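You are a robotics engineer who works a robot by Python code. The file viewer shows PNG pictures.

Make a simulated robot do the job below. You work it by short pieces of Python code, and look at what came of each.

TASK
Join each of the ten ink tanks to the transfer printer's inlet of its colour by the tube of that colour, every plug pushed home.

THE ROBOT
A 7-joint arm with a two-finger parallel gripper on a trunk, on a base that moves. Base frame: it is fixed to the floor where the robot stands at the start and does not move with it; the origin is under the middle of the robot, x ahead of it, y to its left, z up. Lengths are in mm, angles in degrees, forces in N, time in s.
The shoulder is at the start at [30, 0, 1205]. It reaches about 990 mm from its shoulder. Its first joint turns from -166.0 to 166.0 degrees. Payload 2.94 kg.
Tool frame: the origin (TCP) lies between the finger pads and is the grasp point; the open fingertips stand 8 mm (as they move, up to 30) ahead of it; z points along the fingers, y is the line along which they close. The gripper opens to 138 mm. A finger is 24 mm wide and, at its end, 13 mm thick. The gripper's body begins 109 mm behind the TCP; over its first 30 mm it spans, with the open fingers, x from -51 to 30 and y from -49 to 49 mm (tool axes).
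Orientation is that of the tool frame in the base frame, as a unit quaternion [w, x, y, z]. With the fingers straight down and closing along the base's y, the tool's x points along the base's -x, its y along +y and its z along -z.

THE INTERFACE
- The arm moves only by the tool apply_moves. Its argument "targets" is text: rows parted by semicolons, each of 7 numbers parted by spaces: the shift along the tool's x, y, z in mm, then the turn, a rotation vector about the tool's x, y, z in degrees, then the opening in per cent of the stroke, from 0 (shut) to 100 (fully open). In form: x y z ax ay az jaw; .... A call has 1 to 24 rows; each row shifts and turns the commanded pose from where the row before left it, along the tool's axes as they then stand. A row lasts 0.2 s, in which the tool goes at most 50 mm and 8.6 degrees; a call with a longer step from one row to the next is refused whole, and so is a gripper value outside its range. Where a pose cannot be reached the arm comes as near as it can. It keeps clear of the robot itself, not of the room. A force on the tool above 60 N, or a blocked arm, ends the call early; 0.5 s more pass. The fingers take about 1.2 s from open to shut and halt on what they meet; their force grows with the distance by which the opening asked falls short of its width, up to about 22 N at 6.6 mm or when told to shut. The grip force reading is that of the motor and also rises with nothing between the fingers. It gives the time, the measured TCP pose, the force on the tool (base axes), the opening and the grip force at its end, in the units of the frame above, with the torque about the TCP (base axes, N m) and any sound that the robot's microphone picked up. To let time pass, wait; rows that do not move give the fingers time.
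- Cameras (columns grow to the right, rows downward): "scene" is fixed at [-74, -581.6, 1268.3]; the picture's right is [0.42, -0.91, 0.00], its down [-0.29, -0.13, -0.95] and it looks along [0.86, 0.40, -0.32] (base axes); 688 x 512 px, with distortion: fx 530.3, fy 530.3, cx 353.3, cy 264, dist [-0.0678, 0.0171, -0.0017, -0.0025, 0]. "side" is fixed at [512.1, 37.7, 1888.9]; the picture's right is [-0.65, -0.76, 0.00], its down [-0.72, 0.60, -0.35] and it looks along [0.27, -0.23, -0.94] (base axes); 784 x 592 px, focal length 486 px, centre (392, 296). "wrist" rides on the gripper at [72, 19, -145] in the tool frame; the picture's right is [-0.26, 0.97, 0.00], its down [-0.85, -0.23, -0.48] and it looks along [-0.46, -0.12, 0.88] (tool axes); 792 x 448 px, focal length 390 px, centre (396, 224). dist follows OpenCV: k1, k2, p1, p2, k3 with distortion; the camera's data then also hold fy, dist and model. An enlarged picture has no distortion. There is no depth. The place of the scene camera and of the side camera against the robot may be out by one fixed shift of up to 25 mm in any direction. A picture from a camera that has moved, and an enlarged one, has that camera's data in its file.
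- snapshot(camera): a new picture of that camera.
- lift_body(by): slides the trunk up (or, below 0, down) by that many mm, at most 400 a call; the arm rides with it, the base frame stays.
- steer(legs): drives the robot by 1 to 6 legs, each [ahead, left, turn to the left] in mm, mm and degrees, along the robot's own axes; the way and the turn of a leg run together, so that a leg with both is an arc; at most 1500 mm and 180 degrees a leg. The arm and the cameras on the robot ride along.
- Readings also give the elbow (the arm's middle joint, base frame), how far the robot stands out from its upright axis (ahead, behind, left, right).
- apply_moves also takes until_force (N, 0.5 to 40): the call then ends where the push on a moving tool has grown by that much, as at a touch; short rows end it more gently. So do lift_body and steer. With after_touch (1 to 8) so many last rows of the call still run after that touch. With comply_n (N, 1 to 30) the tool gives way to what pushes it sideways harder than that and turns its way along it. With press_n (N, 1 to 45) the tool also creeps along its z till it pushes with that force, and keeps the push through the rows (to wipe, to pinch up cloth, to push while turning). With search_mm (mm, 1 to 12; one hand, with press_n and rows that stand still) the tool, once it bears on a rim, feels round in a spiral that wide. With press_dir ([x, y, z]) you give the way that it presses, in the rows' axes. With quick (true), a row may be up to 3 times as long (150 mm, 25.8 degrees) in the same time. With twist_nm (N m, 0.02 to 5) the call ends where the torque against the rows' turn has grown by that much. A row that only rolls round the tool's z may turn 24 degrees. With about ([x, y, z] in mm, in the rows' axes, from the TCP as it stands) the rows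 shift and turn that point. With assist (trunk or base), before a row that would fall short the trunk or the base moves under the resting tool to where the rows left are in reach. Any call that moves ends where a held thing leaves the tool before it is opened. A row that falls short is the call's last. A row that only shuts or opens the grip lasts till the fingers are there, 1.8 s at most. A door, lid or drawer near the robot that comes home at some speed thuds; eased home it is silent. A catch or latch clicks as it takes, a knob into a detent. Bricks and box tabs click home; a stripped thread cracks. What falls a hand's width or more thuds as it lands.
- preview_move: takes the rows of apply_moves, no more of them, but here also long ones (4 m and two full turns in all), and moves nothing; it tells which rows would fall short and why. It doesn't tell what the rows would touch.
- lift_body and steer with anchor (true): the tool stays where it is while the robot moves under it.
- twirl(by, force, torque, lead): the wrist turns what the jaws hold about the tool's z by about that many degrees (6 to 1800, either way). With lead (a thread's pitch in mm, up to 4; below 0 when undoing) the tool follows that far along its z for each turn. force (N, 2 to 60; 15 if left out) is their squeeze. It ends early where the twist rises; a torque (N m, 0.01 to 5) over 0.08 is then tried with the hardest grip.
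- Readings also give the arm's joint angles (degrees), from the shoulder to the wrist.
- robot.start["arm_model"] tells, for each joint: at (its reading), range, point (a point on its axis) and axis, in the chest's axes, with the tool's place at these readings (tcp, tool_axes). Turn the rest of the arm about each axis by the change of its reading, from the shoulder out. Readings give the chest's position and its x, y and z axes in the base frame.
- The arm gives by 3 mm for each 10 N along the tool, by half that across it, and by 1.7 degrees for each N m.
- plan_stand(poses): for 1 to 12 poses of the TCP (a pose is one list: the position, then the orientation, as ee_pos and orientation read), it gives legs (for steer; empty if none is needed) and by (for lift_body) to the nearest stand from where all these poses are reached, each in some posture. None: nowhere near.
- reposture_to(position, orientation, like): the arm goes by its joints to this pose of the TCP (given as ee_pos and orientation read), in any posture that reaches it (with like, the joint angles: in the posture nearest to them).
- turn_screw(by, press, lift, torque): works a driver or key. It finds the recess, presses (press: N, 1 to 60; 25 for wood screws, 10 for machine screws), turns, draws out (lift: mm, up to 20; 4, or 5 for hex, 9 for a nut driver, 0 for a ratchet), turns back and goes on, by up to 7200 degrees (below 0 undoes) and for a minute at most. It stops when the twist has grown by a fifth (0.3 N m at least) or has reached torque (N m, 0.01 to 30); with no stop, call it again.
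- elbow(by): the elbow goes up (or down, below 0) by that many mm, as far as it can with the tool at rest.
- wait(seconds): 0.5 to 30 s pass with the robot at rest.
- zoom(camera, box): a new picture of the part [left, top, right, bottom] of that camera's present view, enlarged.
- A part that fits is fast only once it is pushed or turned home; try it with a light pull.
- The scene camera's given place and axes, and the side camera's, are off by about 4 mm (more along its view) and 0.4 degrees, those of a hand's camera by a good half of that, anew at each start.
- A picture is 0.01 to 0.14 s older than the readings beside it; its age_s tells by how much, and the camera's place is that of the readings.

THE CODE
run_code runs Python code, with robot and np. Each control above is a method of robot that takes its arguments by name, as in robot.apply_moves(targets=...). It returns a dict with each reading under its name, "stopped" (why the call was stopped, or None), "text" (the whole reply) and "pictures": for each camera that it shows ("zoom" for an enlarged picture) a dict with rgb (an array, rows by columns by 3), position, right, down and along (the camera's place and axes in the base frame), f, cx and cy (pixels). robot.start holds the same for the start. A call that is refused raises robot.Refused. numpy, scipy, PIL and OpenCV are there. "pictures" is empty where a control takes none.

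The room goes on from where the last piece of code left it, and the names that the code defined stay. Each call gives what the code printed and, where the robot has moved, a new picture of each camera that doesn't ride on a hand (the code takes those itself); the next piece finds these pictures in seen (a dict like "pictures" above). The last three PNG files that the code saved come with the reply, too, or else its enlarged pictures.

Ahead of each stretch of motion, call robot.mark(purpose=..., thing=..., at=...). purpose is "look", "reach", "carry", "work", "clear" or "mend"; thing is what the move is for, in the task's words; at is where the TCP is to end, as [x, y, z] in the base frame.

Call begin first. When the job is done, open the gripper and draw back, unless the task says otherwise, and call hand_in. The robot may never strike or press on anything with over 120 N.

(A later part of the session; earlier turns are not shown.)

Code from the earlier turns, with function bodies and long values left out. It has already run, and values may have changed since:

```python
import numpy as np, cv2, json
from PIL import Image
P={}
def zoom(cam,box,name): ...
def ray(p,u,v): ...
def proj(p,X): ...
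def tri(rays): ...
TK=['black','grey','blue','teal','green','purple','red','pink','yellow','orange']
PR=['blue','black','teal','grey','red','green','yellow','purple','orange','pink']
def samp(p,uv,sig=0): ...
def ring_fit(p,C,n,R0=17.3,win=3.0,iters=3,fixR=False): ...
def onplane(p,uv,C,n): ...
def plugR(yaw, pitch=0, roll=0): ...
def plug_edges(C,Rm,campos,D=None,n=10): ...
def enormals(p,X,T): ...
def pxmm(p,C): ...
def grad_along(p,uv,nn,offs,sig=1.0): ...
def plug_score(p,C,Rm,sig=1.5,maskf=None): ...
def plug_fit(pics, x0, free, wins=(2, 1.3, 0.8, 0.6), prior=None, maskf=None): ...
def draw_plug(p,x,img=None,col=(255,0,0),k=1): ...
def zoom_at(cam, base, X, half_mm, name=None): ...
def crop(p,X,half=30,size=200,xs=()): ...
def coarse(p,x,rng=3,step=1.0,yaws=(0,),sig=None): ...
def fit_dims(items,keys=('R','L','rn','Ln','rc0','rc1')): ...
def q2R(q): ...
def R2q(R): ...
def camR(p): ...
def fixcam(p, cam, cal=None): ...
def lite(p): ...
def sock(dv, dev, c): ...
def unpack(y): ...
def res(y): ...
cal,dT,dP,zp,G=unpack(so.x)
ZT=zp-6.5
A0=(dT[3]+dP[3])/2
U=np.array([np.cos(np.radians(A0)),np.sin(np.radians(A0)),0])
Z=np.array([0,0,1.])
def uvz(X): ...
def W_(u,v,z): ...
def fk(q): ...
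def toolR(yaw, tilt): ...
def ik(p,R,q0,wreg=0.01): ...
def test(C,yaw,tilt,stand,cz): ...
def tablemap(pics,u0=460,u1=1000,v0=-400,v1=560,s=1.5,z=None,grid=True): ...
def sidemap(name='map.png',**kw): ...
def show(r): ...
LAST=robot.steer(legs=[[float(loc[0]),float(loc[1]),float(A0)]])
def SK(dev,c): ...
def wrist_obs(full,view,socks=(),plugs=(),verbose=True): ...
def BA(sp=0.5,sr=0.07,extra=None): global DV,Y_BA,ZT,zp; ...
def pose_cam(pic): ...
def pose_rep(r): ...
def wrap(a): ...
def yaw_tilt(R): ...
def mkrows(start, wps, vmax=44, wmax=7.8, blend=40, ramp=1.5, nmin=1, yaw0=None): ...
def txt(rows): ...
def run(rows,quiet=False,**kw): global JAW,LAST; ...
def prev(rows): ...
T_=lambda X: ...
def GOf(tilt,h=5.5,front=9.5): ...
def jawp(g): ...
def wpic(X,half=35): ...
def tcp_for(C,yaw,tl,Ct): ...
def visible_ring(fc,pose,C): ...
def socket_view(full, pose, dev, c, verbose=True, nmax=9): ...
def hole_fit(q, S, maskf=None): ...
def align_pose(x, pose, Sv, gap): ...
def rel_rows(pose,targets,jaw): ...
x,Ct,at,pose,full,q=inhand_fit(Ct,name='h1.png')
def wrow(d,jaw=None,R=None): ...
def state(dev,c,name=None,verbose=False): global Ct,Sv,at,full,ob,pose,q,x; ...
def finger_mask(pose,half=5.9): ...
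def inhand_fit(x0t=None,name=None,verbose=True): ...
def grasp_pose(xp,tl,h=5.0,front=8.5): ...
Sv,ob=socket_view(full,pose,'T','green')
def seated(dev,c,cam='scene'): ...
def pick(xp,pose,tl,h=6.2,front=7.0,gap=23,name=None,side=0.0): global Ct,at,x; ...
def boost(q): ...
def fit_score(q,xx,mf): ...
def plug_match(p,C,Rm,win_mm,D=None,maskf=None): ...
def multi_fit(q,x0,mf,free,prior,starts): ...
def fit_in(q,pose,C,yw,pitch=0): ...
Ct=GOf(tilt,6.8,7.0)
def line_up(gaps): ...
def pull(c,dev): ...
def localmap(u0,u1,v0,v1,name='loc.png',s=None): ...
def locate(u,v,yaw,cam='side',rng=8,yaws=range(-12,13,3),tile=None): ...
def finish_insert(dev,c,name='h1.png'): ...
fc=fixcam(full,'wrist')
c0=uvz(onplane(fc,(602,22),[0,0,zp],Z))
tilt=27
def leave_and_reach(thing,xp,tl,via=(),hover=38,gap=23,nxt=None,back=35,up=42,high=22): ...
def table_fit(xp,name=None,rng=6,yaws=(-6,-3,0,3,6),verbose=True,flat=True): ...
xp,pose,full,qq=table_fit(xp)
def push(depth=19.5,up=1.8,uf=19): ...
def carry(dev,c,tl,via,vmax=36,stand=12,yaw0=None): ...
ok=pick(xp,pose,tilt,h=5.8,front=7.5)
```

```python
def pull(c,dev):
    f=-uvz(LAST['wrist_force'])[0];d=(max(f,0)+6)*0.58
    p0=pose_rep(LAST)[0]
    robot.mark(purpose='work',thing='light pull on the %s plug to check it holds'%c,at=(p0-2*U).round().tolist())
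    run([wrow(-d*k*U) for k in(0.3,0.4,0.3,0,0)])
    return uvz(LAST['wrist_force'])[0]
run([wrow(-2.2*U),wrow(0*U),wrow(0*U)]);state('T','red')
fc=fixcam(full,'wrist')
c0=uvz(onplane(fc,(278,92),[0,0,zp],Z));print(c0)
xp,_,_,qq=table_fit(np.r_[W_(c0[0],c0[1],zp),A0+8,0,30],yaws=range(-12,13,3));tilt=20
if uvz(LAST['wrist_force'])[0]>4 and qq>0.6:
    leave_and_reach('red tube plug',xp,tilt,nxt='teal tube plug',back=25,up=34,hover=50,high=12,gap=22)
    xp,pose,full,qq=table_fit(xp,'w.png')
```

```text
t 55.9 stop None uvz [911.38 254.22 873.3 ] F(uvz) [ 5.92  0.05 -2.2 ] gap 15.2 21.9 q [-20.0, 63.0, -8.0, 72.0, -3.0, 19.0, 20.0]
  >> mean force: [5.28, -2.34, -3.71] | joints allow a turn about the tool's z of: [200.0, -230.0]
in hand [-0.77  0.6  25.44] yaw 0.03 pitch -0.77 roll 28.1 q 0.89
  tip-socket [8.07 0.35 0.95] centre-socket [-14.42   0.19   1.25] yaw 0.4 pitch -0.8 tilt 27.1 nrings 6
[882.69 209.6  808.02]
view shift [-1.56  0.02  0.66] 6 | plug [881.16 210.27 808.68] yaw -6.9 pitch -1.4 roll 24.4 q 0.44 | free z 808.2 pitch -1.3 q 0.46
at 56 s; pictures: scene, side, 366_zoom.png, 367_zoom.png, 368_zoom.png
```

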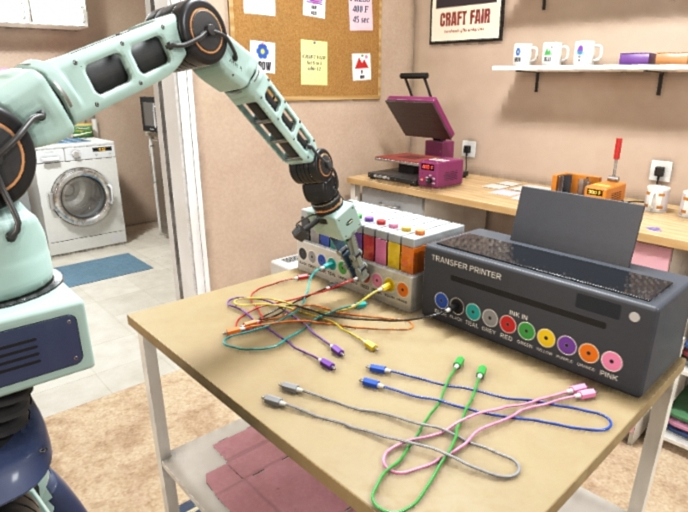

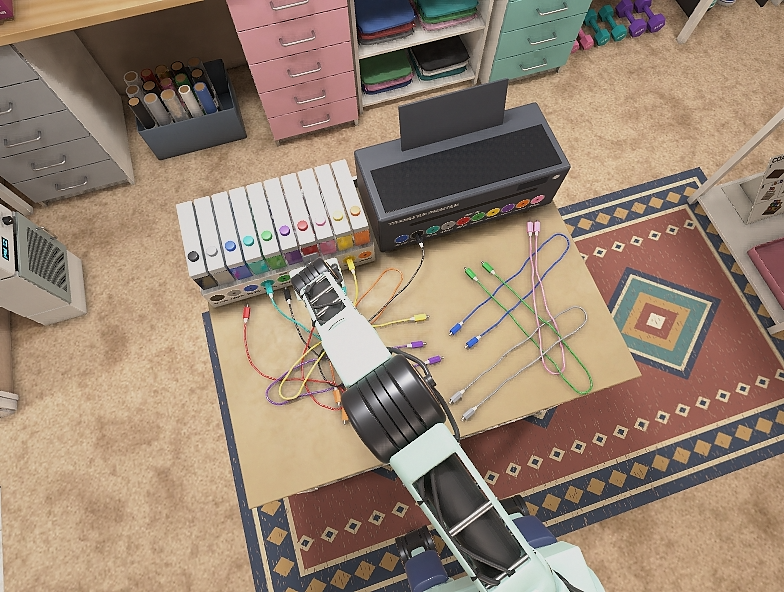

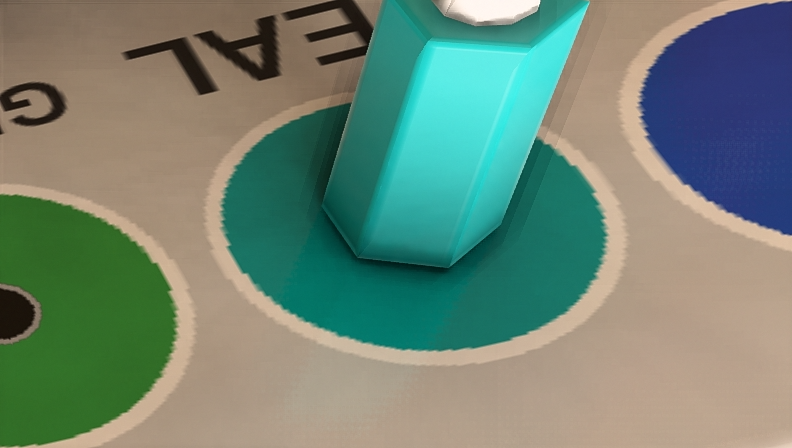

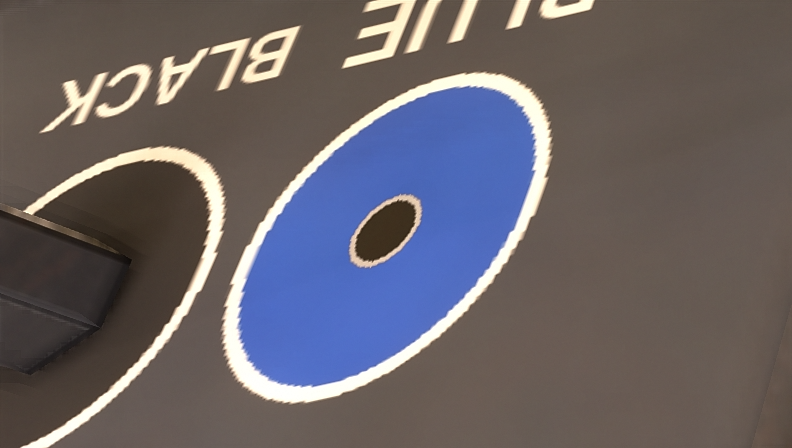

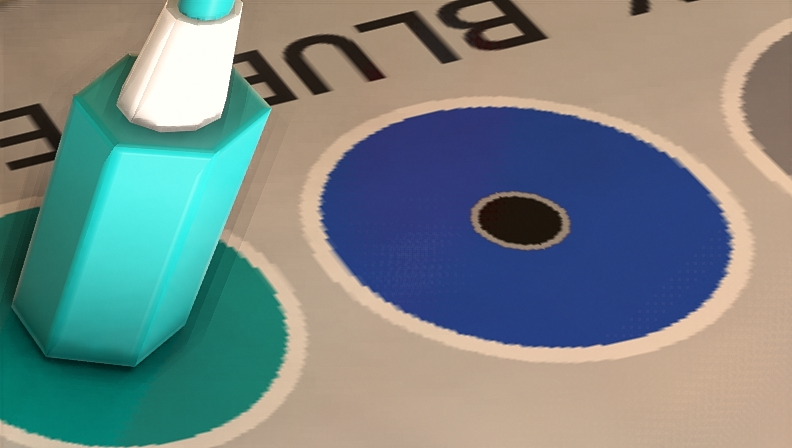

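```python
xp,_,_,qq=table_fit(np.r_[W_(881,210,zp),A0-12,0,30],'w.png',yaws=range(-14,15,2));tilt=20
if qq>0.65:
    leave_and_reach('red tube plug',xp,tilt,nxt='teal tube plug',back=25,up=34,hover=50,high=12,gap=22)
    xp,pose,full,qq=table_fit(xp,'w.png')
```

```text
view shift [-1.56  0.02  0.66] 6 | plug [881.37 211.02 808.67] yaw -10.6 pitch -5.1 roll 29.9 q 0.8 | free z 810.1 pitch -5.6 q 0.85
t 58.4 stop None uvz [865.84 213.13 882.9 ] F(uvz) [-0.28  0.42  1.1 ] gap 22.8 0.0 q [-20.0, 58.0, -10.0, 79.0, 1.0, 26.0, 26.0]
  >> joints allow a turn about the tool's z of: [180.0, -240.0]
view shift [-1.6   1.49 -0.21] 5 | plug [881.27 212.66 807.81] yaw -10.6 pitch -5.1 roll 30.5 q 0.85 | free z 809.5 pitch -5.6 q 0.9
at 58 s; pictures: scene, side, w.png
```

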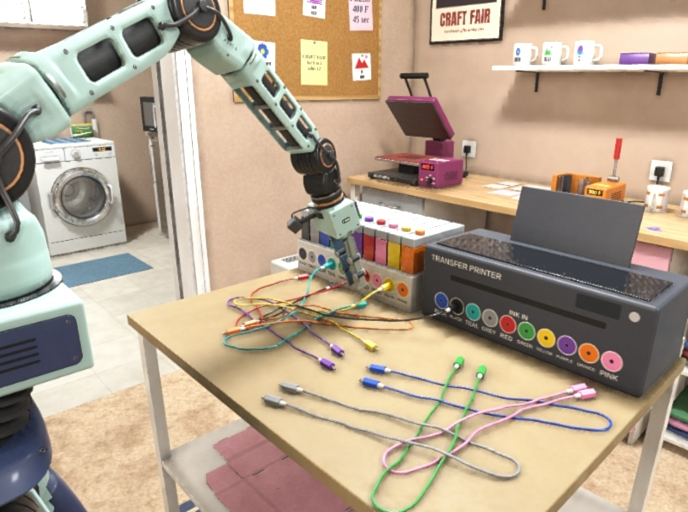

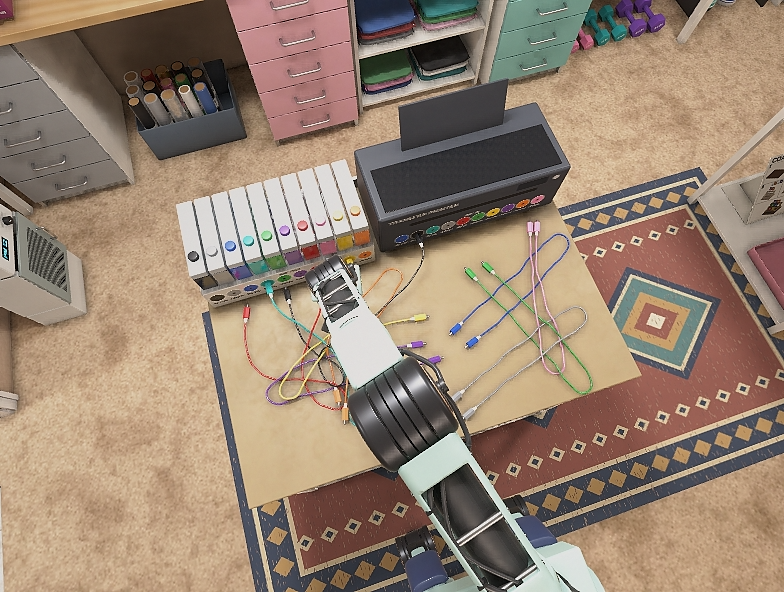

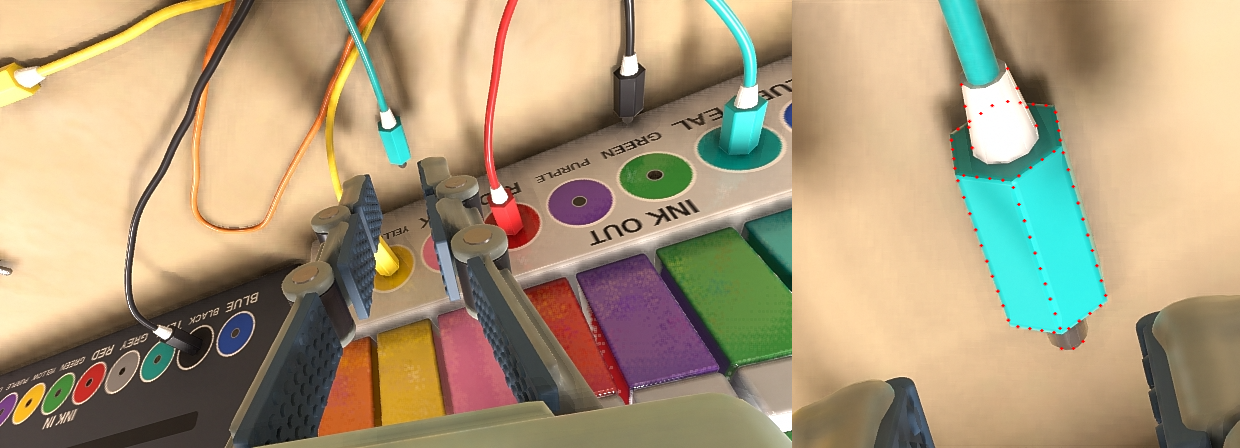

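```python
xp[:3]-=1.4*plugR(xp[3])[:,0]
ok=pick(xp,pose,17,h=5.8,front=7.5,gap=22)
tilt=17-x[4];print(tilt)
if ok and carry('P','teal',tilt,[(876,213,852,-10),(866,165,886,-12),(880,20,888,-6),(908,-32,862,0)]):
    print(finish_insert('P','teal'))
    MP=sidemap(s=1.3)
```

```text
down F [-0.85 -0.03  0.1 ]
t 60.4 stop None uvz [867.27 213.07 832.7 ] F(uvz) [-0.08  0.19  0.4 ] gap 15.0 21.7 q [-18.0, 66.0, -9.0, 72.0, 1.0, 28.0, 25.0]
  >> mean force: [-0.08, -0.43, -0.57] | joints allow a turn about the tool's z of: [180.0, -230.0]
in hand [-4.79  0.71 24.33] yaw 0.65 pitch -6.15 roll 31.2 q 0.84
  h 8.4 front 8.0
23.150394307190442
t 63.1 stop None uvz [905.35 -36.48 869.3 ] F(uvz) [ 0.11  0.26 -1.4 ] gap 15.0 22.4 q [17.0, 63.0, 9.0, 72.0, -6.0, 23.0, -10.0]
  >> joints allow a turn about the tool's z of: [220.0, -200.0]
in hand [-4.85  0.77 24.39] yaw 0.38 pitch 0.7 roll 30.8 q 0.88
  tip-socket [-8.37  0.35 -1.32] centre-socket [-30.87   0.15  -1.6 ] yaw 0.5 pitch 0.7 tilt 23.5 nrings 5
in hand [-4.79  0.7  24.29] yaw 0.56 pitch 0.69 roll 30.4 q 0.9
  tip-socket [-1.53  0.31  1.23] centre-socket [-24.03   0.24   0.96] yaw 0.2 pitch 0.7 tilt 22.8 nrings 6
t 66.6 stop None uvz [926.49 -35.62 873.8 ] F(uvz) [-16.74   1.58   3.7 ] gap 15.0 21.8 q [16.0, 67.0, 9.0, 61.0, -6.0, 32.0, -9.0]
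  >> joints allow a turn about the tool's z of: [210.0, -190.0] | heard: snap
in hand [-3.9   0.66 23.62] yaw 0.3 pitch 0.49 roll 30.4 q 0.85
  tip-socket [8.18 0.37 1.3 ] centre-socket [-14.32   0.35   1.1 ] yaw 0.0 pitch 0.5 tilt 20.9 nrings 6
t 67.7 stop None uvz [924.56 -35.65 872.1 ] F(uvz) [ 6.9   1.63 -3.3 ] gap 15.0 22.1 q [16.0, 66.0, 9.0, 64.0, -6.0, 28.0, -9.0]
  >> mean force: [6.88, -1.25, -3.47] | joints allow a turn about the tool's z of: [220.0, -190.0]
pull holds 6.9
True
at 68 s; pictures: scene, side, h1.png, map.png
```

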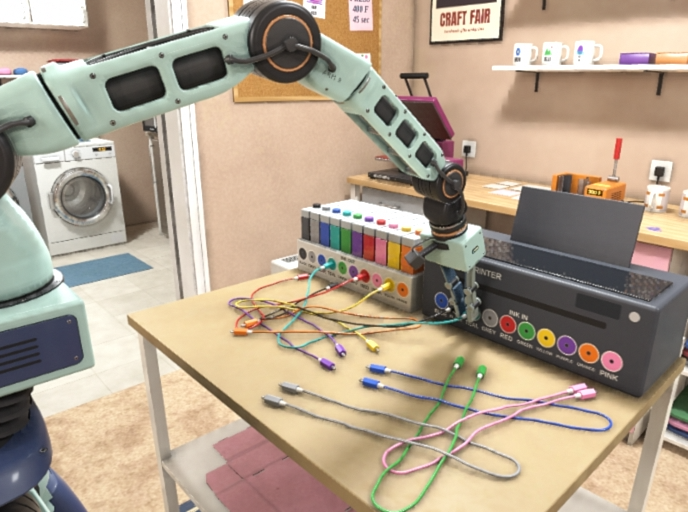

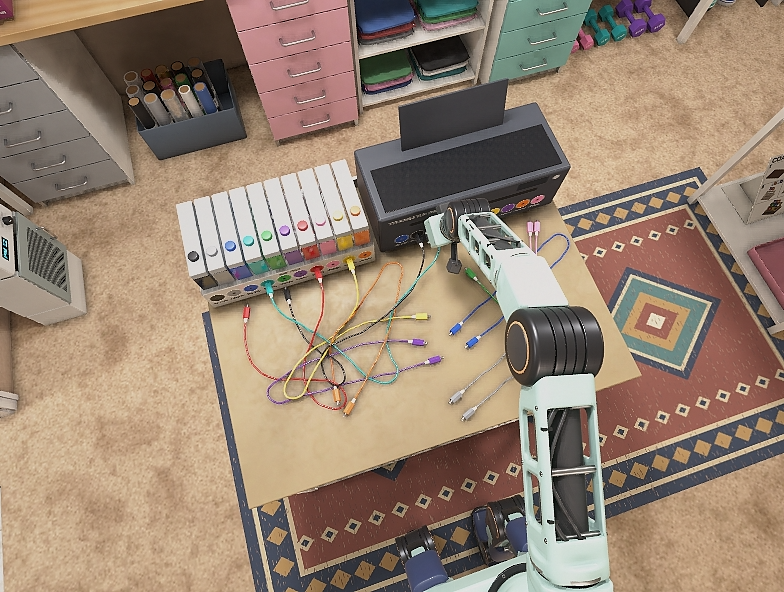

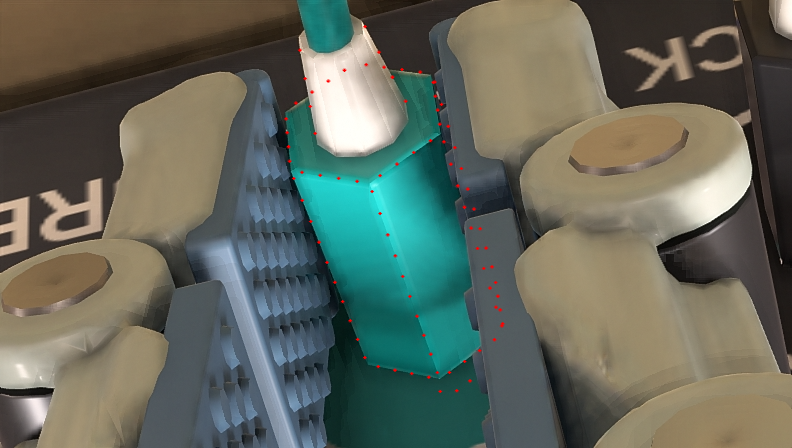

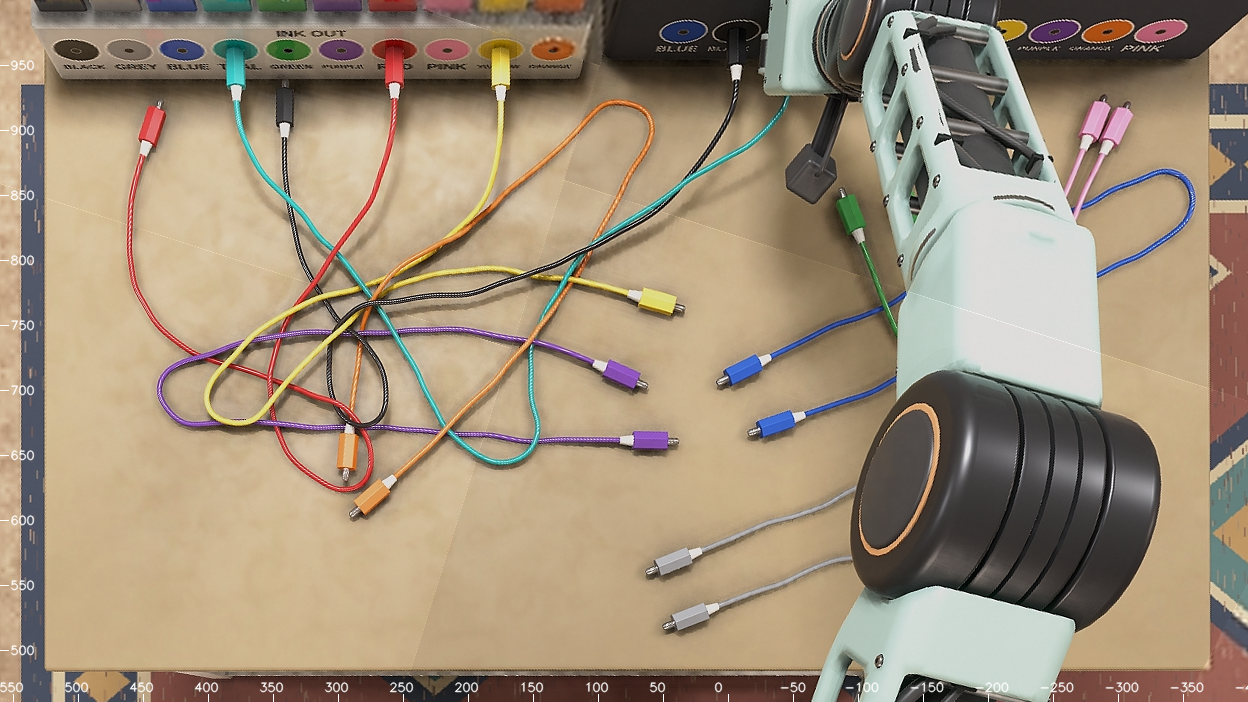

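```python
localmap(590,860,90,460)
z=zoom_at('scene',fixcam(P['scene0'],'scene'),W_(700,300,ZT),60);Image.fromarray(z['rgb']).save('s.png')
```

```text
at 68 s; pictures: loc.png, s.png
```

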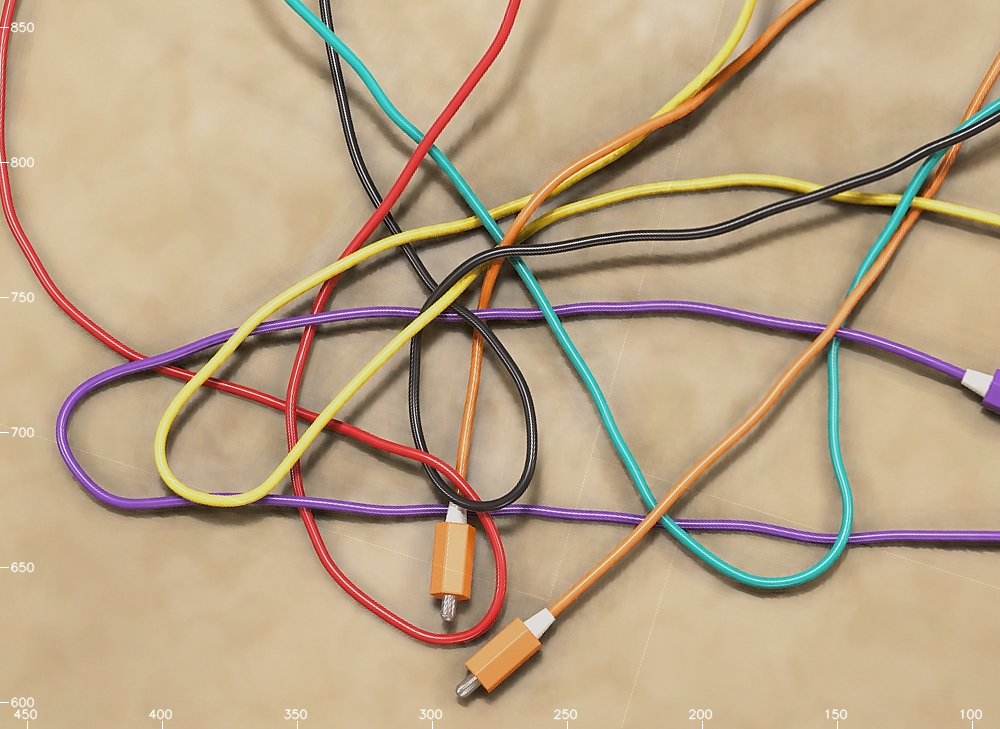

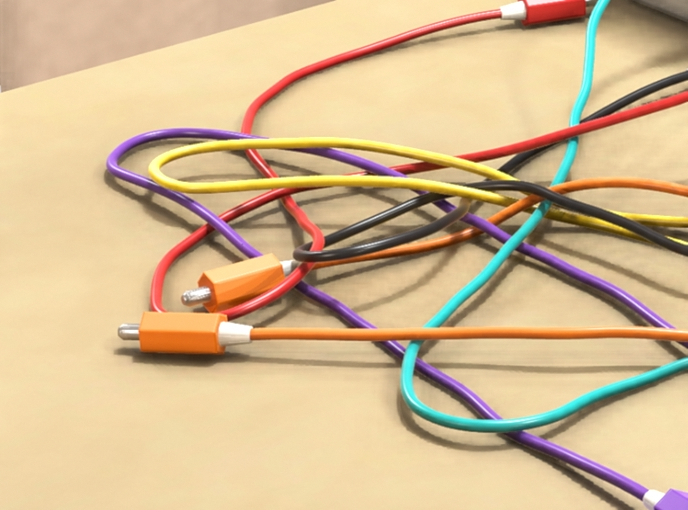

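```python
def locate2(u,v,yaw,z=None,pitch=0,name='loc2.png'):
    x0=np.r_[W_(u,v,zp if z is None else z),A0+yaw,pitch,30]
    zs=[boost(fixcam(zoom_at(c,fixcam(P[c+'0'],c),x0[:3],40),c)) for c in('side','scene')]
    x0=coarse(zs[0],x0,6,0.75,range(-9,10,3));out=[]
    los=x0[:3]-zs[0]['position'];los/=np.linalg.norm(los)
    for dl in(-3,-1.5,0,1.5):
        for pt in(-8,-4,0,4):
            for ro in(-15,0,15):
                xx,_=plug_fit(zs,x0+np.r_[dl*los,0,pt,ro],[0,1,2,3,4,5],wins=(1.2,0.8,0.5),prior=[3,3,3,5,8,20])
                out.append((sum(fit_score(z,xx,None) for z in zs)/2,xx))
    sc,xx=max(out,key=lambda o:o[0])
    print('located',uvz(xx[:3]),'yaw',round(wrap(xx[3]-A0),1),'pitch',round(xx[4],1),'roll',round(xx[5]),'q',round(sc,2))
    if name:
        ims=[]
        for z in zs: z=dict(z);z['rgb']=z['raw'];ims.append(crop(z,xx[:3],40,400,[xx]))
        Image.fromarray(np.hstack(ims)).save(name)
    return xx
xo=locate2(651,292,178,z=810.5,pitch=-8)
for yw in(-182,-170,178):
    g=grasp_pose(np.r_[xo[:3],A0+yw,0,30],12)
    rows=mkrows(pose_rep(LAST),[(W_(860,-20,915),A0,22,17),(g+70*Z,A0+yw,12,17),(g,A0+yw,12,17)],vmax=80,wmax=14)
    print(yw,len(rows),prev(rows))
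```

```text
located [652.04 292.13 811.08] yaw 174.4 pitch -11.5 roll 47 q 0.41
-182 16 every row is in reach
-170 15 every row is in reach
178 16 every row is in reach
at 68 s; pictures: scene, side, loc2.png
```

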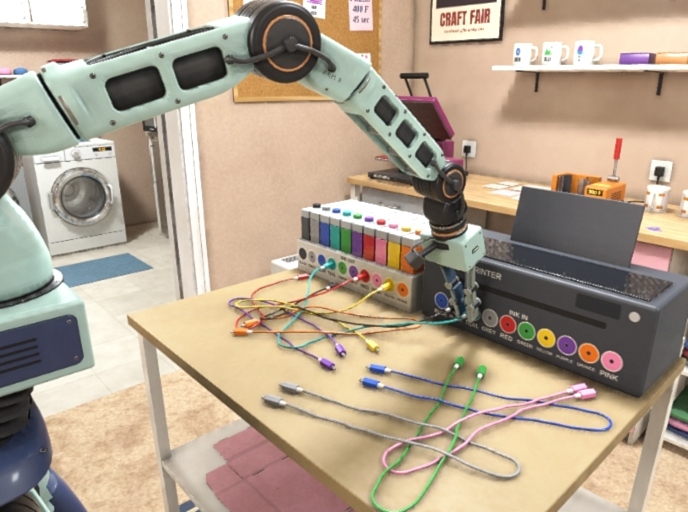

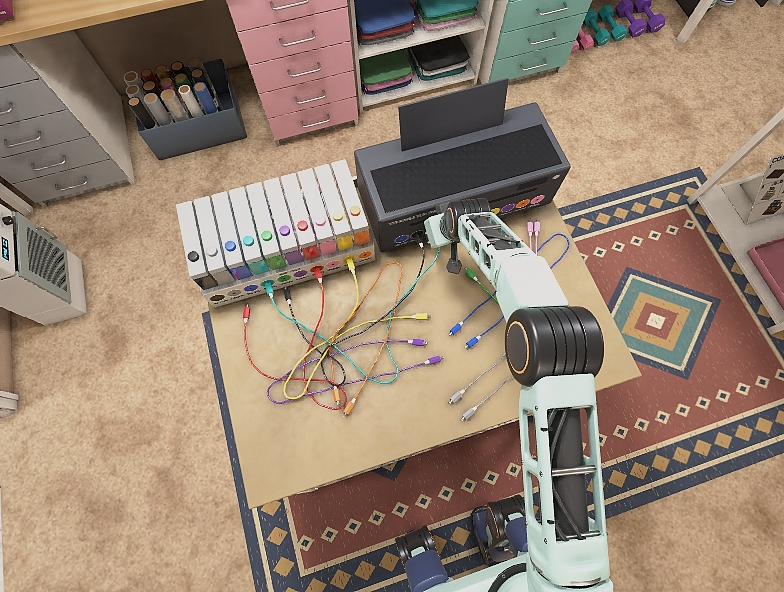

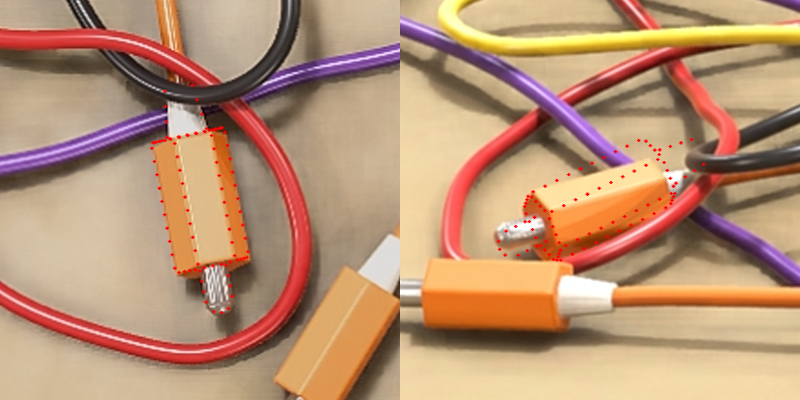

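```python
def locate2(u,v,yaw,z=None,pitch=0,name='loc2.png',cams=('side','scene'),yaws=range(-9,10,3)):
    x0=np.r_[W_(u,v,zp if z is None else z),A0+yaw,pitch,30]
    zs=[boost(fixcam(zoom_at(c,fixcam(P[c+'0'],c),x0[:3],40),c)) for c in cams];out=[]
    for ro in(0,15,30,45):
        x0[5]=ro;x1=coarse(zs[0],x0,6,0.75,yaws)
        los=x1[:3]-zs[0]['position'];los/=np.linalg.norm(los)
        for dl in((-3,-1.5,0,1.5) if len(cams)>1 else (0,)):
            for pt in(-5,0):
                xx,_=plug_fit(zs,x1+np.r_[dl*los,0,pt,0],[0,1,2,3,4,5] if len(cams)>1 else [0,1,3,5],wins=(1.2,0.8,0.5),prior=[3,3,3,5,8,20])
                out.append((sum(fit_score(z,xx,None) for z in zs)/len(zs),xx))
    sc,xx=max(out,key=lambda o:o[0])
    print('located',uvz(xx[:3]),'yaw',round(wrap(xx[3]-A0),1),'pitch',round(xx[4],1),'roll',round(xx[5]),'q',round(sc,2))
    if name:
        ims=[]
        for z in zs: z=dict(z);z['rgb']=z['raw'];ims.append(crop(z,xx[:3],40,400,[xx]))
        Image.fromarray(np.hstack(ims)).save(name)
    return xx
xo=locate2(652,292,176)
```

```text
located [651.62 292.3  808.71] yaw 174.9 pitch 0.4 roll 47 q 0.62
at 68 s; pictures: loc2.png
```

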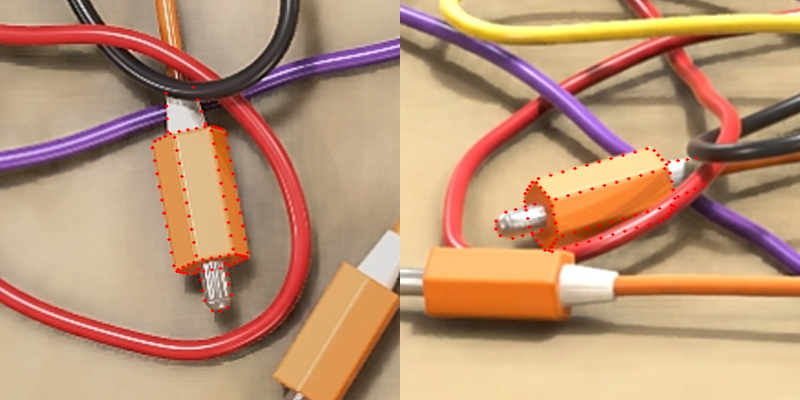

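```python
def leave_and_reach(thing,xp,tl,via=(),hover=38,gap=23,nxt=None,back=35,up=42,high=22,yaw=None,off=np.zeros(3)):
    p,R=pose_rep(LAST);y0,t0=yaw_tilt(R)
    g=grasp_pose(xp,tl,5.8,7.5)+off;yw=A0+wrap(xp[3]-A0) if yaw is None else A0+yaw
    def plan(p,R):
        wps=[(p-9*U+16*Z,y0,t0,jawp(23)),(p-back*U+up*Z,y0,t0,jawp(23))]+list(via)+[(g+(hover+high)*Z,yw,tl,jawp(gap)),(g+hover*Z,yw,tl,jawp(gap))]
        return mkrows((p,R),wps,blend=30,ramp=2,wmax=8.3)
    robot.mark(purpose='clear',thing=thing,at=(p-22*U+30*Z).round().tolist())
    run([np.r_[0,0,0,0,0,0,jawp(23)]],quiet=True)
    rows=plan(*pose_rep(LAST));pv=prev(rows)
    if pv!='every row is in reach': print(pv);return None
    robot.mark(purpose='reach',thing=nxt,at=g.round().tolist())
    if len(rows)>24:
        k=len(rows)-24;run(rows[:k],quiet=True);rows=rows[k:]
        if LAST['stopped']: return None
    return run(rows)
leave_and_reach('teal tube plug',xo,4,via=[(W_(775,110,925),A0-80,12,jawp(24))],nxt='orange tube plug',yaw=-185,gap=26,hover=36,high=18,off=toolR(xo[3],4)[:,1]*-4)
print(LAST['elbow'])
def table_fit(xp,name=None,rng=6,yaws=(-6,-3,0,3,6),verbose=True,flat=True,rolls=None):
    q,pose,full=wpic(xp[:3],28)
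    mf=finger_mask(pose,LAST['finger_gap']/2)
    near=min([(np.linalg.norm(SK(d_,c_)-xp[:3]),d_,c_) for d_,L in(('T',TK),('P',PR)) for c_ in L])
    Sv,ob=socket_view(full,pose,near[1],near[2],verbose=False,nmax=6);sh=Sv-SK(near[1],near[2])
    x0=xp.copy()
    if flat: x0[2]=zp+(sh[2] if len(ob)>=2 else 0)
    best=None
    for ro in(rolls or [x0[5]]):
        x0[5]=ro;x=coarse(q,x0,rng,0.5,yaws);d=plugR(x[3])[:,0];st=[np.r_[a*d,0,0,0] for a in(-1.5,0,1.5)]
        xf,qf=multi_fit(q,x,mf,[0,1,2,3,4,5],[3,3,1.5,3,3,8],st)
        if best is None or qf>best[1]: best=(xf,qf,x)
    xf,qf,x=best;x[5]=xf[5]
    x,qq=multi_fit(q,x,mf,[0,1,3,4,5],[3,3,1,3,1,4],st)
    if verbose: print('view shift',uvz(sh),len(ob),'| plug',uvz(x[:3]),'yaw',round(wrap(x[3]-A0),1),'pitch',round(x[4],1),'roll',round(x[5],1),'q',round(qq,2),'| free',uvz(xf[:3]),'pitch',round(xf[4],1),'q',round(qf,2))
    if len(ob)<2 or qf>qq+0.1:
        if qf>qq+0.1: x,qq=xf,qf
        else: x=(x+xf)/2
    if name:
        a=draw_plug(q,x);Image.fromarray(np.hstack([full['rgb'],a[:,172:620]])).save(name)
    return x,pose,full,qq
xp,pose,full,qq=table_fit(xo,'w.png')
```

```text
t 74.9 stop None uvz [657.79 294.98 867.2 ] F(uvz) [-1.26 -0.08 -0.5 ] gap 25.6 0.1 q [-53.0, 59.0, -42.0, 96.0, 52.0, 51.0, 172.0]
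  >> joints allow a turn about the tool's z of: [10.0, -360.0]
[513.3, 152.1, 1368.1]
view shift [0. 0. 0.] 0 | plug [651.21 290.22 808.02] yaw 175.4 pitch 2.1 roll 51.8 q 0.77 | free [651.64 290.1  808.94] pitch 1.6 q 0.79
at 75 s; pictures: scene, side, w.png
```

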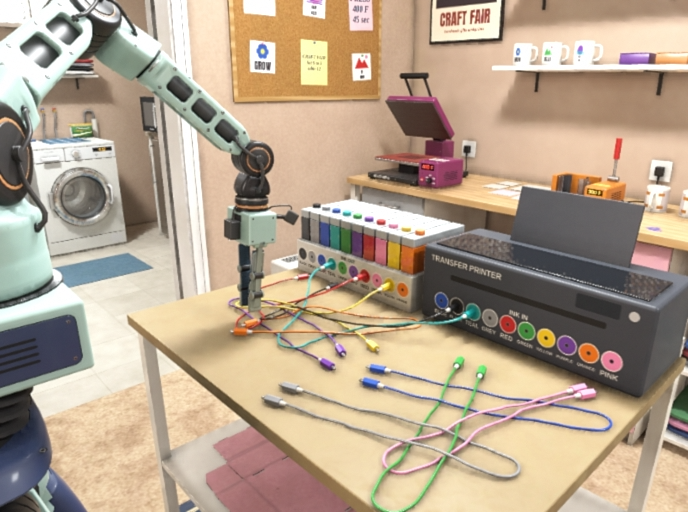

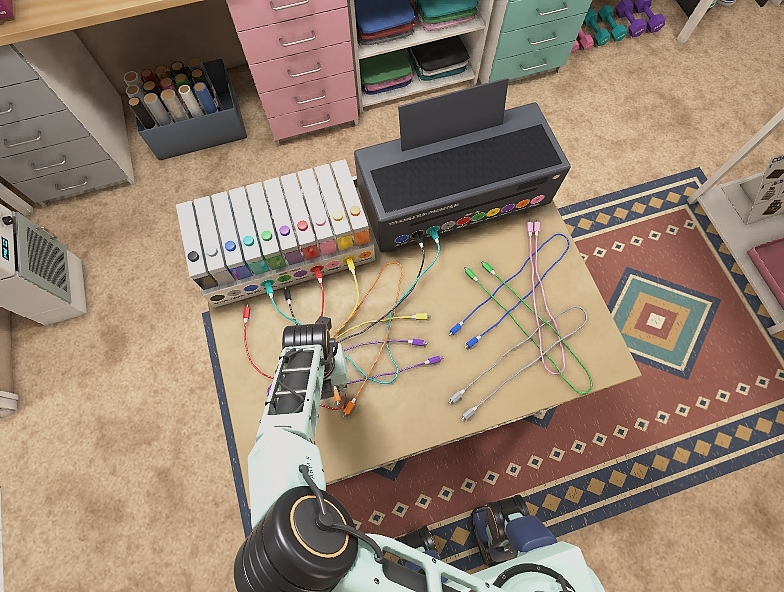

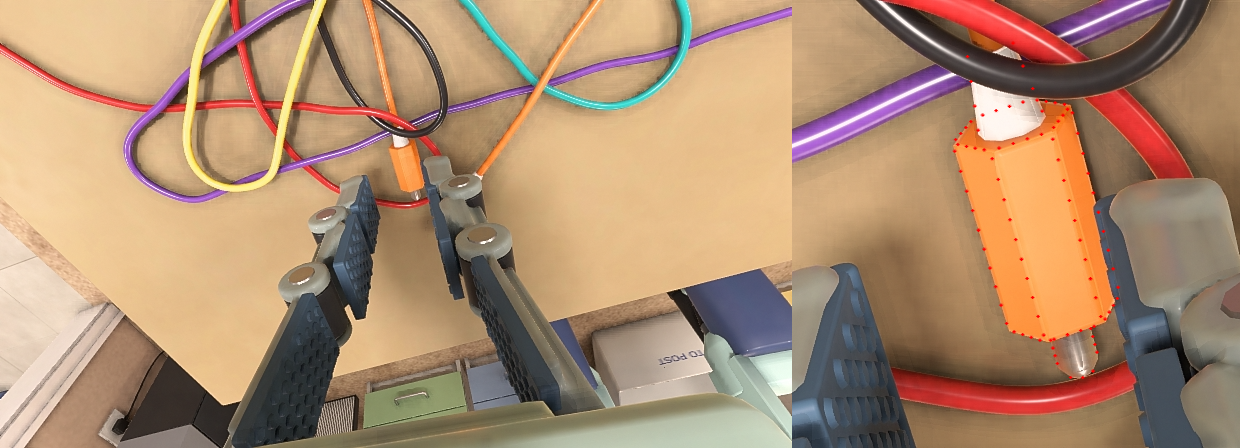

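```python
yw=A0-184.8;R=toolR(yw,4);ly=R[:,1]
g=xp[:3]-R@GOf(4,0.6,11.0)
robot.mark(purpose='reach',thing='orange tube plug',at=(g-13*ly-5*Z).round().tolist())
rows=mkrows(pose,[(g-1.2*ly+14*Z,yw,4,jawp(20.5)),(g-1.2*ly,yw,4,jawp(20.5))],vmax=12,ramp=2,yaw0=yw)
run(rows)
if uvz(LAST['wrist_force'])[2]<3:
    run([wrow(-d*ly) for d in(3,4.5,4.5,2)])
xs=xp.copy();xs[:3]-=12*ly
xp2,pose,full,qq=table_fit(xs,'w.png',rolls=[0,15,30,45],yaws=range(-12,13,3))
print('plug in tool',pose[1].T@(xp2[:3]-pose[0]))
```

```text
t 76.2 stop None uvz [655.91 292.7  836.1 ] F(uvz) [ 0.52 -0.22  0.6 ] gap 20.9 0.1 q [-52.0, 62.0, -39.0, 97.0, 54.0, 46.0, 169.0]
  >> joints allow a turn about the tool's z of: [10.0, -360.0]
t 77.5 stop None uvz [655.42 305.79 836.9 ] F(uvz) [ 0.88 -1.37  0.7 ] gap 21.3 0.8 q [-53.0, 62.0, -39.0, 96.0, 54.0, 47.0, 172.0]
  >> joints allow a turn about the tool's z of: [10.0, -360.0]
view shift [0. 0. 0.] 0 | plug [653.49 302.94 808.02] yaw 166.9 pitch 2.1 roll 27.3 q 0.79 | free [654.38 302.69 809.67] pitch 1.2 q 0.84
plug in tool [-0.44  2.93 29.14]
at 78 s; pictures: scene, side, w.png
```

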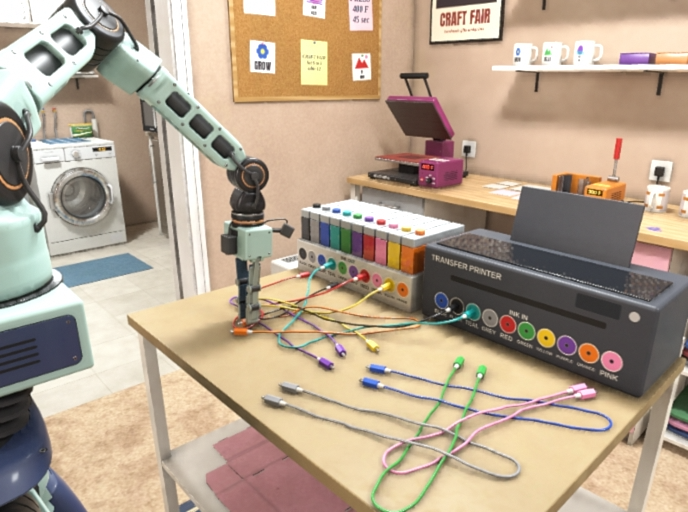

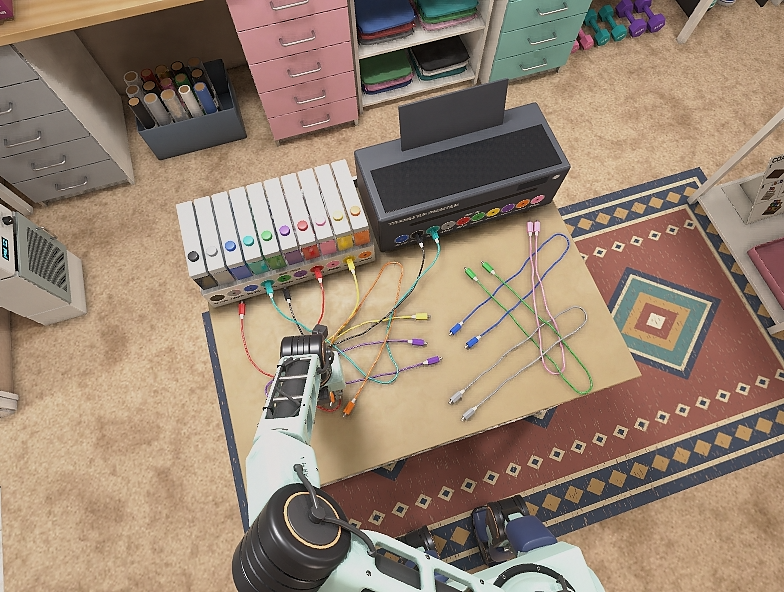

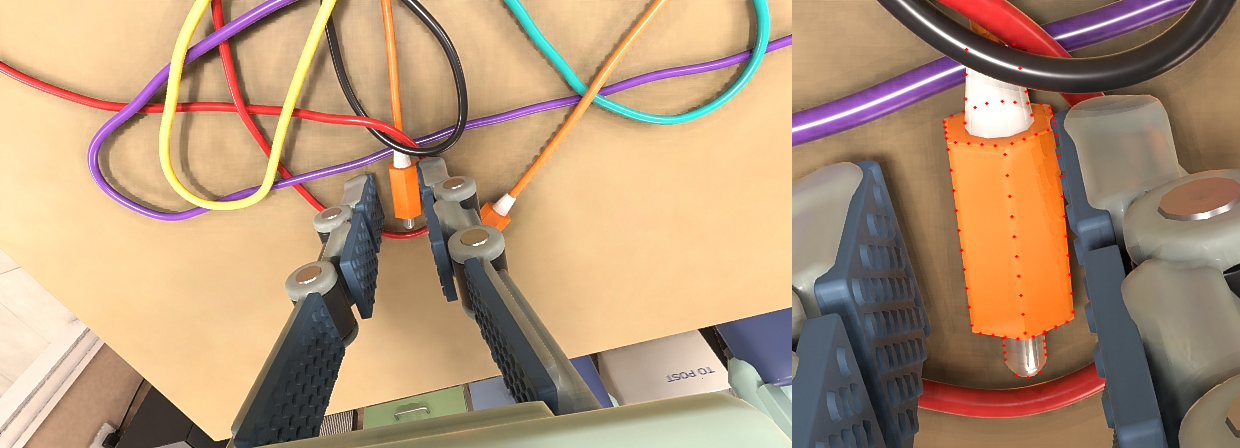

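```python
robot.mark(purpose='mend',thing='red tube under the fingertip beside the orange plug',at=(pose[0]+2.5*ly+9*Z).round().tolist())
run([wrow(2*ly,jawp(25)),wrow(2.5*ly,jawp(30)),wrow(2.5*ly,jawp(35)),wrow(2*ly,jawp(39)),wrow(0*ly,jawp(39)),wrow(0*ly,jawp(39)),
     wrow(6*Z,jawp(39)),wrow(6*Z,jawp(39)),wrow(1*Z-2*ly,jawp(32)),wrow(-2.5*ly,jawp(25)),wrow(-2*ly,jawp(21))])
xp2,pose,full,qq=table_fit(xp2,'w.png',rolls=[0,15,30,45],yaws=range(-12,13,3))
print('plug in tool',pose[1].T@(xp2[:3]-pose[0]))
```

```text
t 80.1 stop None uvz [655.17 302.98 849.7 ] F(uvz) [0.25 0.97 0.5 ] gap 20.8 0.0 q [-53.0, 61.0, -40.0, 97.0, 53.0, 48.0, 171.0]
  >> joints allow a turn about the tool's z of: [10.0, -360.0]
view shift [0. 0. 0.] 0 | plug [653.02 300.23 808.02] yaw 168.6 pitch 4.1 roll -1.4 q 0.76 | free [653.46 300.1  809.14] pitch 0.8 q 0.76
plug in tool [ 0.58  3.2  39.73]
at 80 s; pictures: scene, side, w.png
```

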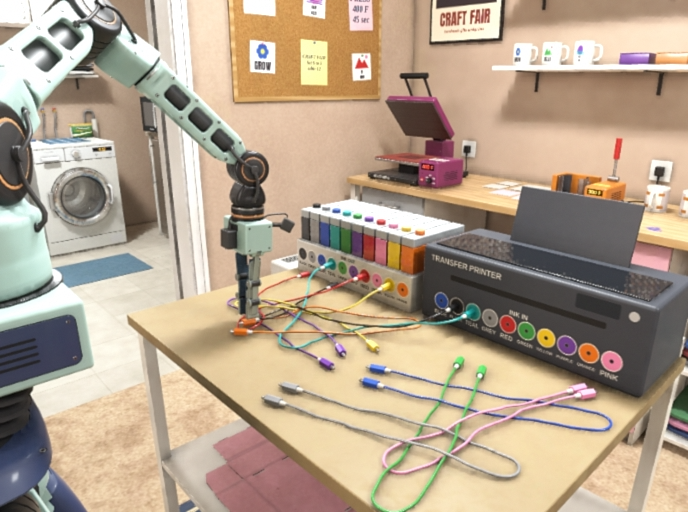

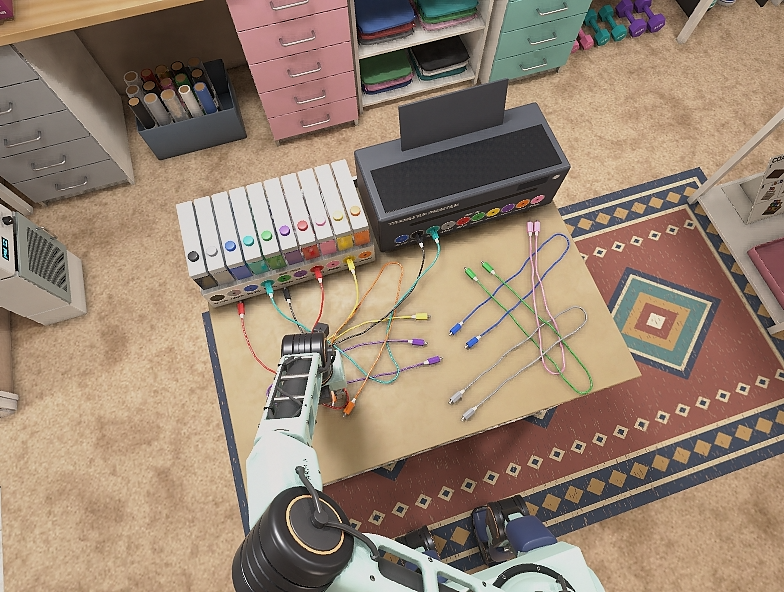

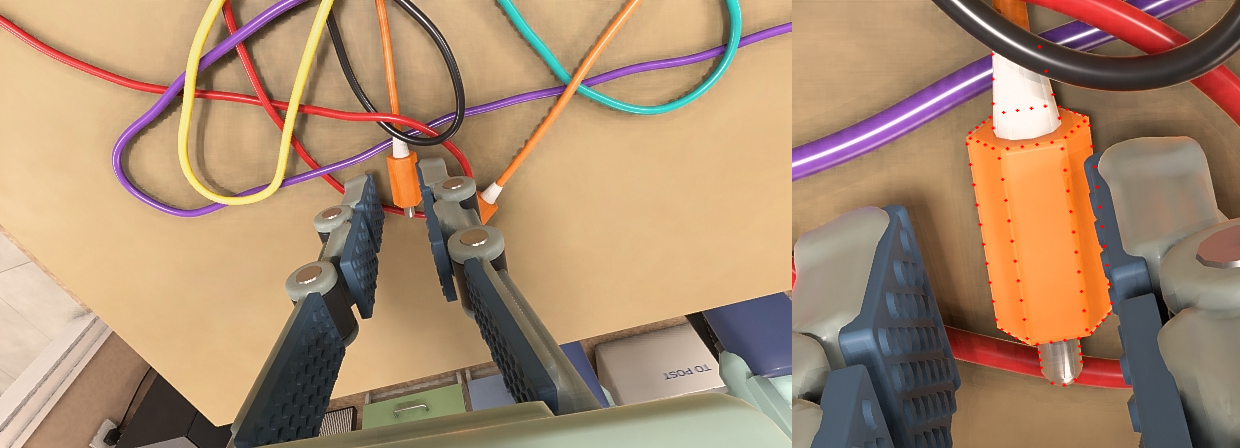

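```python
fc=fixcam(full,'wrist')
for n,uv,hz in[('purple',(360,154),2),('purple',(440,131),3),('red',(335,184),2),('red',(390,210),2),('red',(467,165),3)]:
    X=onplane(fc,uv,[0,0,zp-7.5+hz],Z);print(n,(plugR(A0-186).T@(X-xp2[:3]))[:2])
ROLL=30.
def fit_in(q,pose,C,yw,pitch=0,rolls=None):
    p,R=pose;Cl=R.T@(C-p);Cl[1]=0.45;C=p+R@Cl
    d=plugR(yw)[:,0];mf=finger_mask(pose);best=None
    st=[np.r_[a*d,0,b,0] for a in np.arange(-4.5,4.6,1.0) for b in(-3,0,3)]
    global ROLL
    for k,ro in enumerate([ROLL,ROLL+15,ROLL-15,ROLL+30]):
        r=multi_fit(q,np.r_[C,yw,pitch,ro],mf,[0,1,2,3,4,5],[1.5,1.5,1.5,1,3,6],st)
        if best is None or r[1]>best[1]: best=r
        if best[1]>0.76: break
    ROLL=best[0][5];return best
def pick(xp,pose,tl,h=5.8,front=7.5,gap=23,name=None,side=0.0,yaw=None,mid=17):
    global x,Ct,at,ROLL
    xq=xp.copy();y0=yaw_tilt(pose[1])[0];yw=y0+wrap((xp[3] if yaw is None else A0+yaw)-y0);xq[3]=yw;ROLL=xp[5]
    g=grasp_pose(xq,tl,h,front)+toolR(yw,tl)[:,1]*(side-0.4)
    rows=mkrows(pose,[(g+mid*Z,yw,tl,jawp(gap)),(g,yw,tl,jawp(gap))],vmax=16,ramp=2)
    run(rows+[np.r_[np.zeros(6),jawp(gap)]],quiet=True)
    f=uvz(LAST['wrist_force']);print('down F',f)
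    if LAST['stopped'] or f[2]>5: print('NOT CLOSED');return False
    run([np.zeros(7)])
    x,Ct,at,po,full,q=inhand_fit(GOf(tl,h,front),name=name)
    t=np.radians(tl);print('  h',round((12-Ct[0])*np.sin(t)+(28-Ct[2])*np.cos(t),1),'front',round((12+Ct[0])*np.cos(t)+(28-Ct[2])*np.sin(t),1))
    return 13.5<LAST['finger_gap']<17
robot.mark(purpose='reach',thing='orange tube plug',at=grasp_pose(xp2,15,5.5,9).round().tolist())
ok=pick(xp2,pose,15,h=5.5,front=9.0,gap=22,name='h0.png',yaw=-186,mid=10)
```

```text
purple [-16.25 -19.36]
purple [-18.64  22.25]
red [ -3.24 -36.97]
red [ 19.33 -12.56]
red [ 2.5  32.62]
down F [-0.89  0.07  1.3 ]
t 82.0 stop None uvz [663.69 297.72 835.3 ] F(uvz) [ 0.03 -0.85  0.2 ] gap 13.1 21.2 q [-49.0, 70.0, -45.0, 83.0, 56.0, 66.0, 173.0]
  >> mean force: [-0.06, 0.33, 0.42] | joints allow a turn about the tool's z of: [0.0, -360.0]
in hand [-2.19  0.46 28.3 ] yaw -0.05 pitch 0.45 roll -3.8 q 0.7
  h 3.4 front 9.4
at 82 s; pictures: scene, side, h0.png
```

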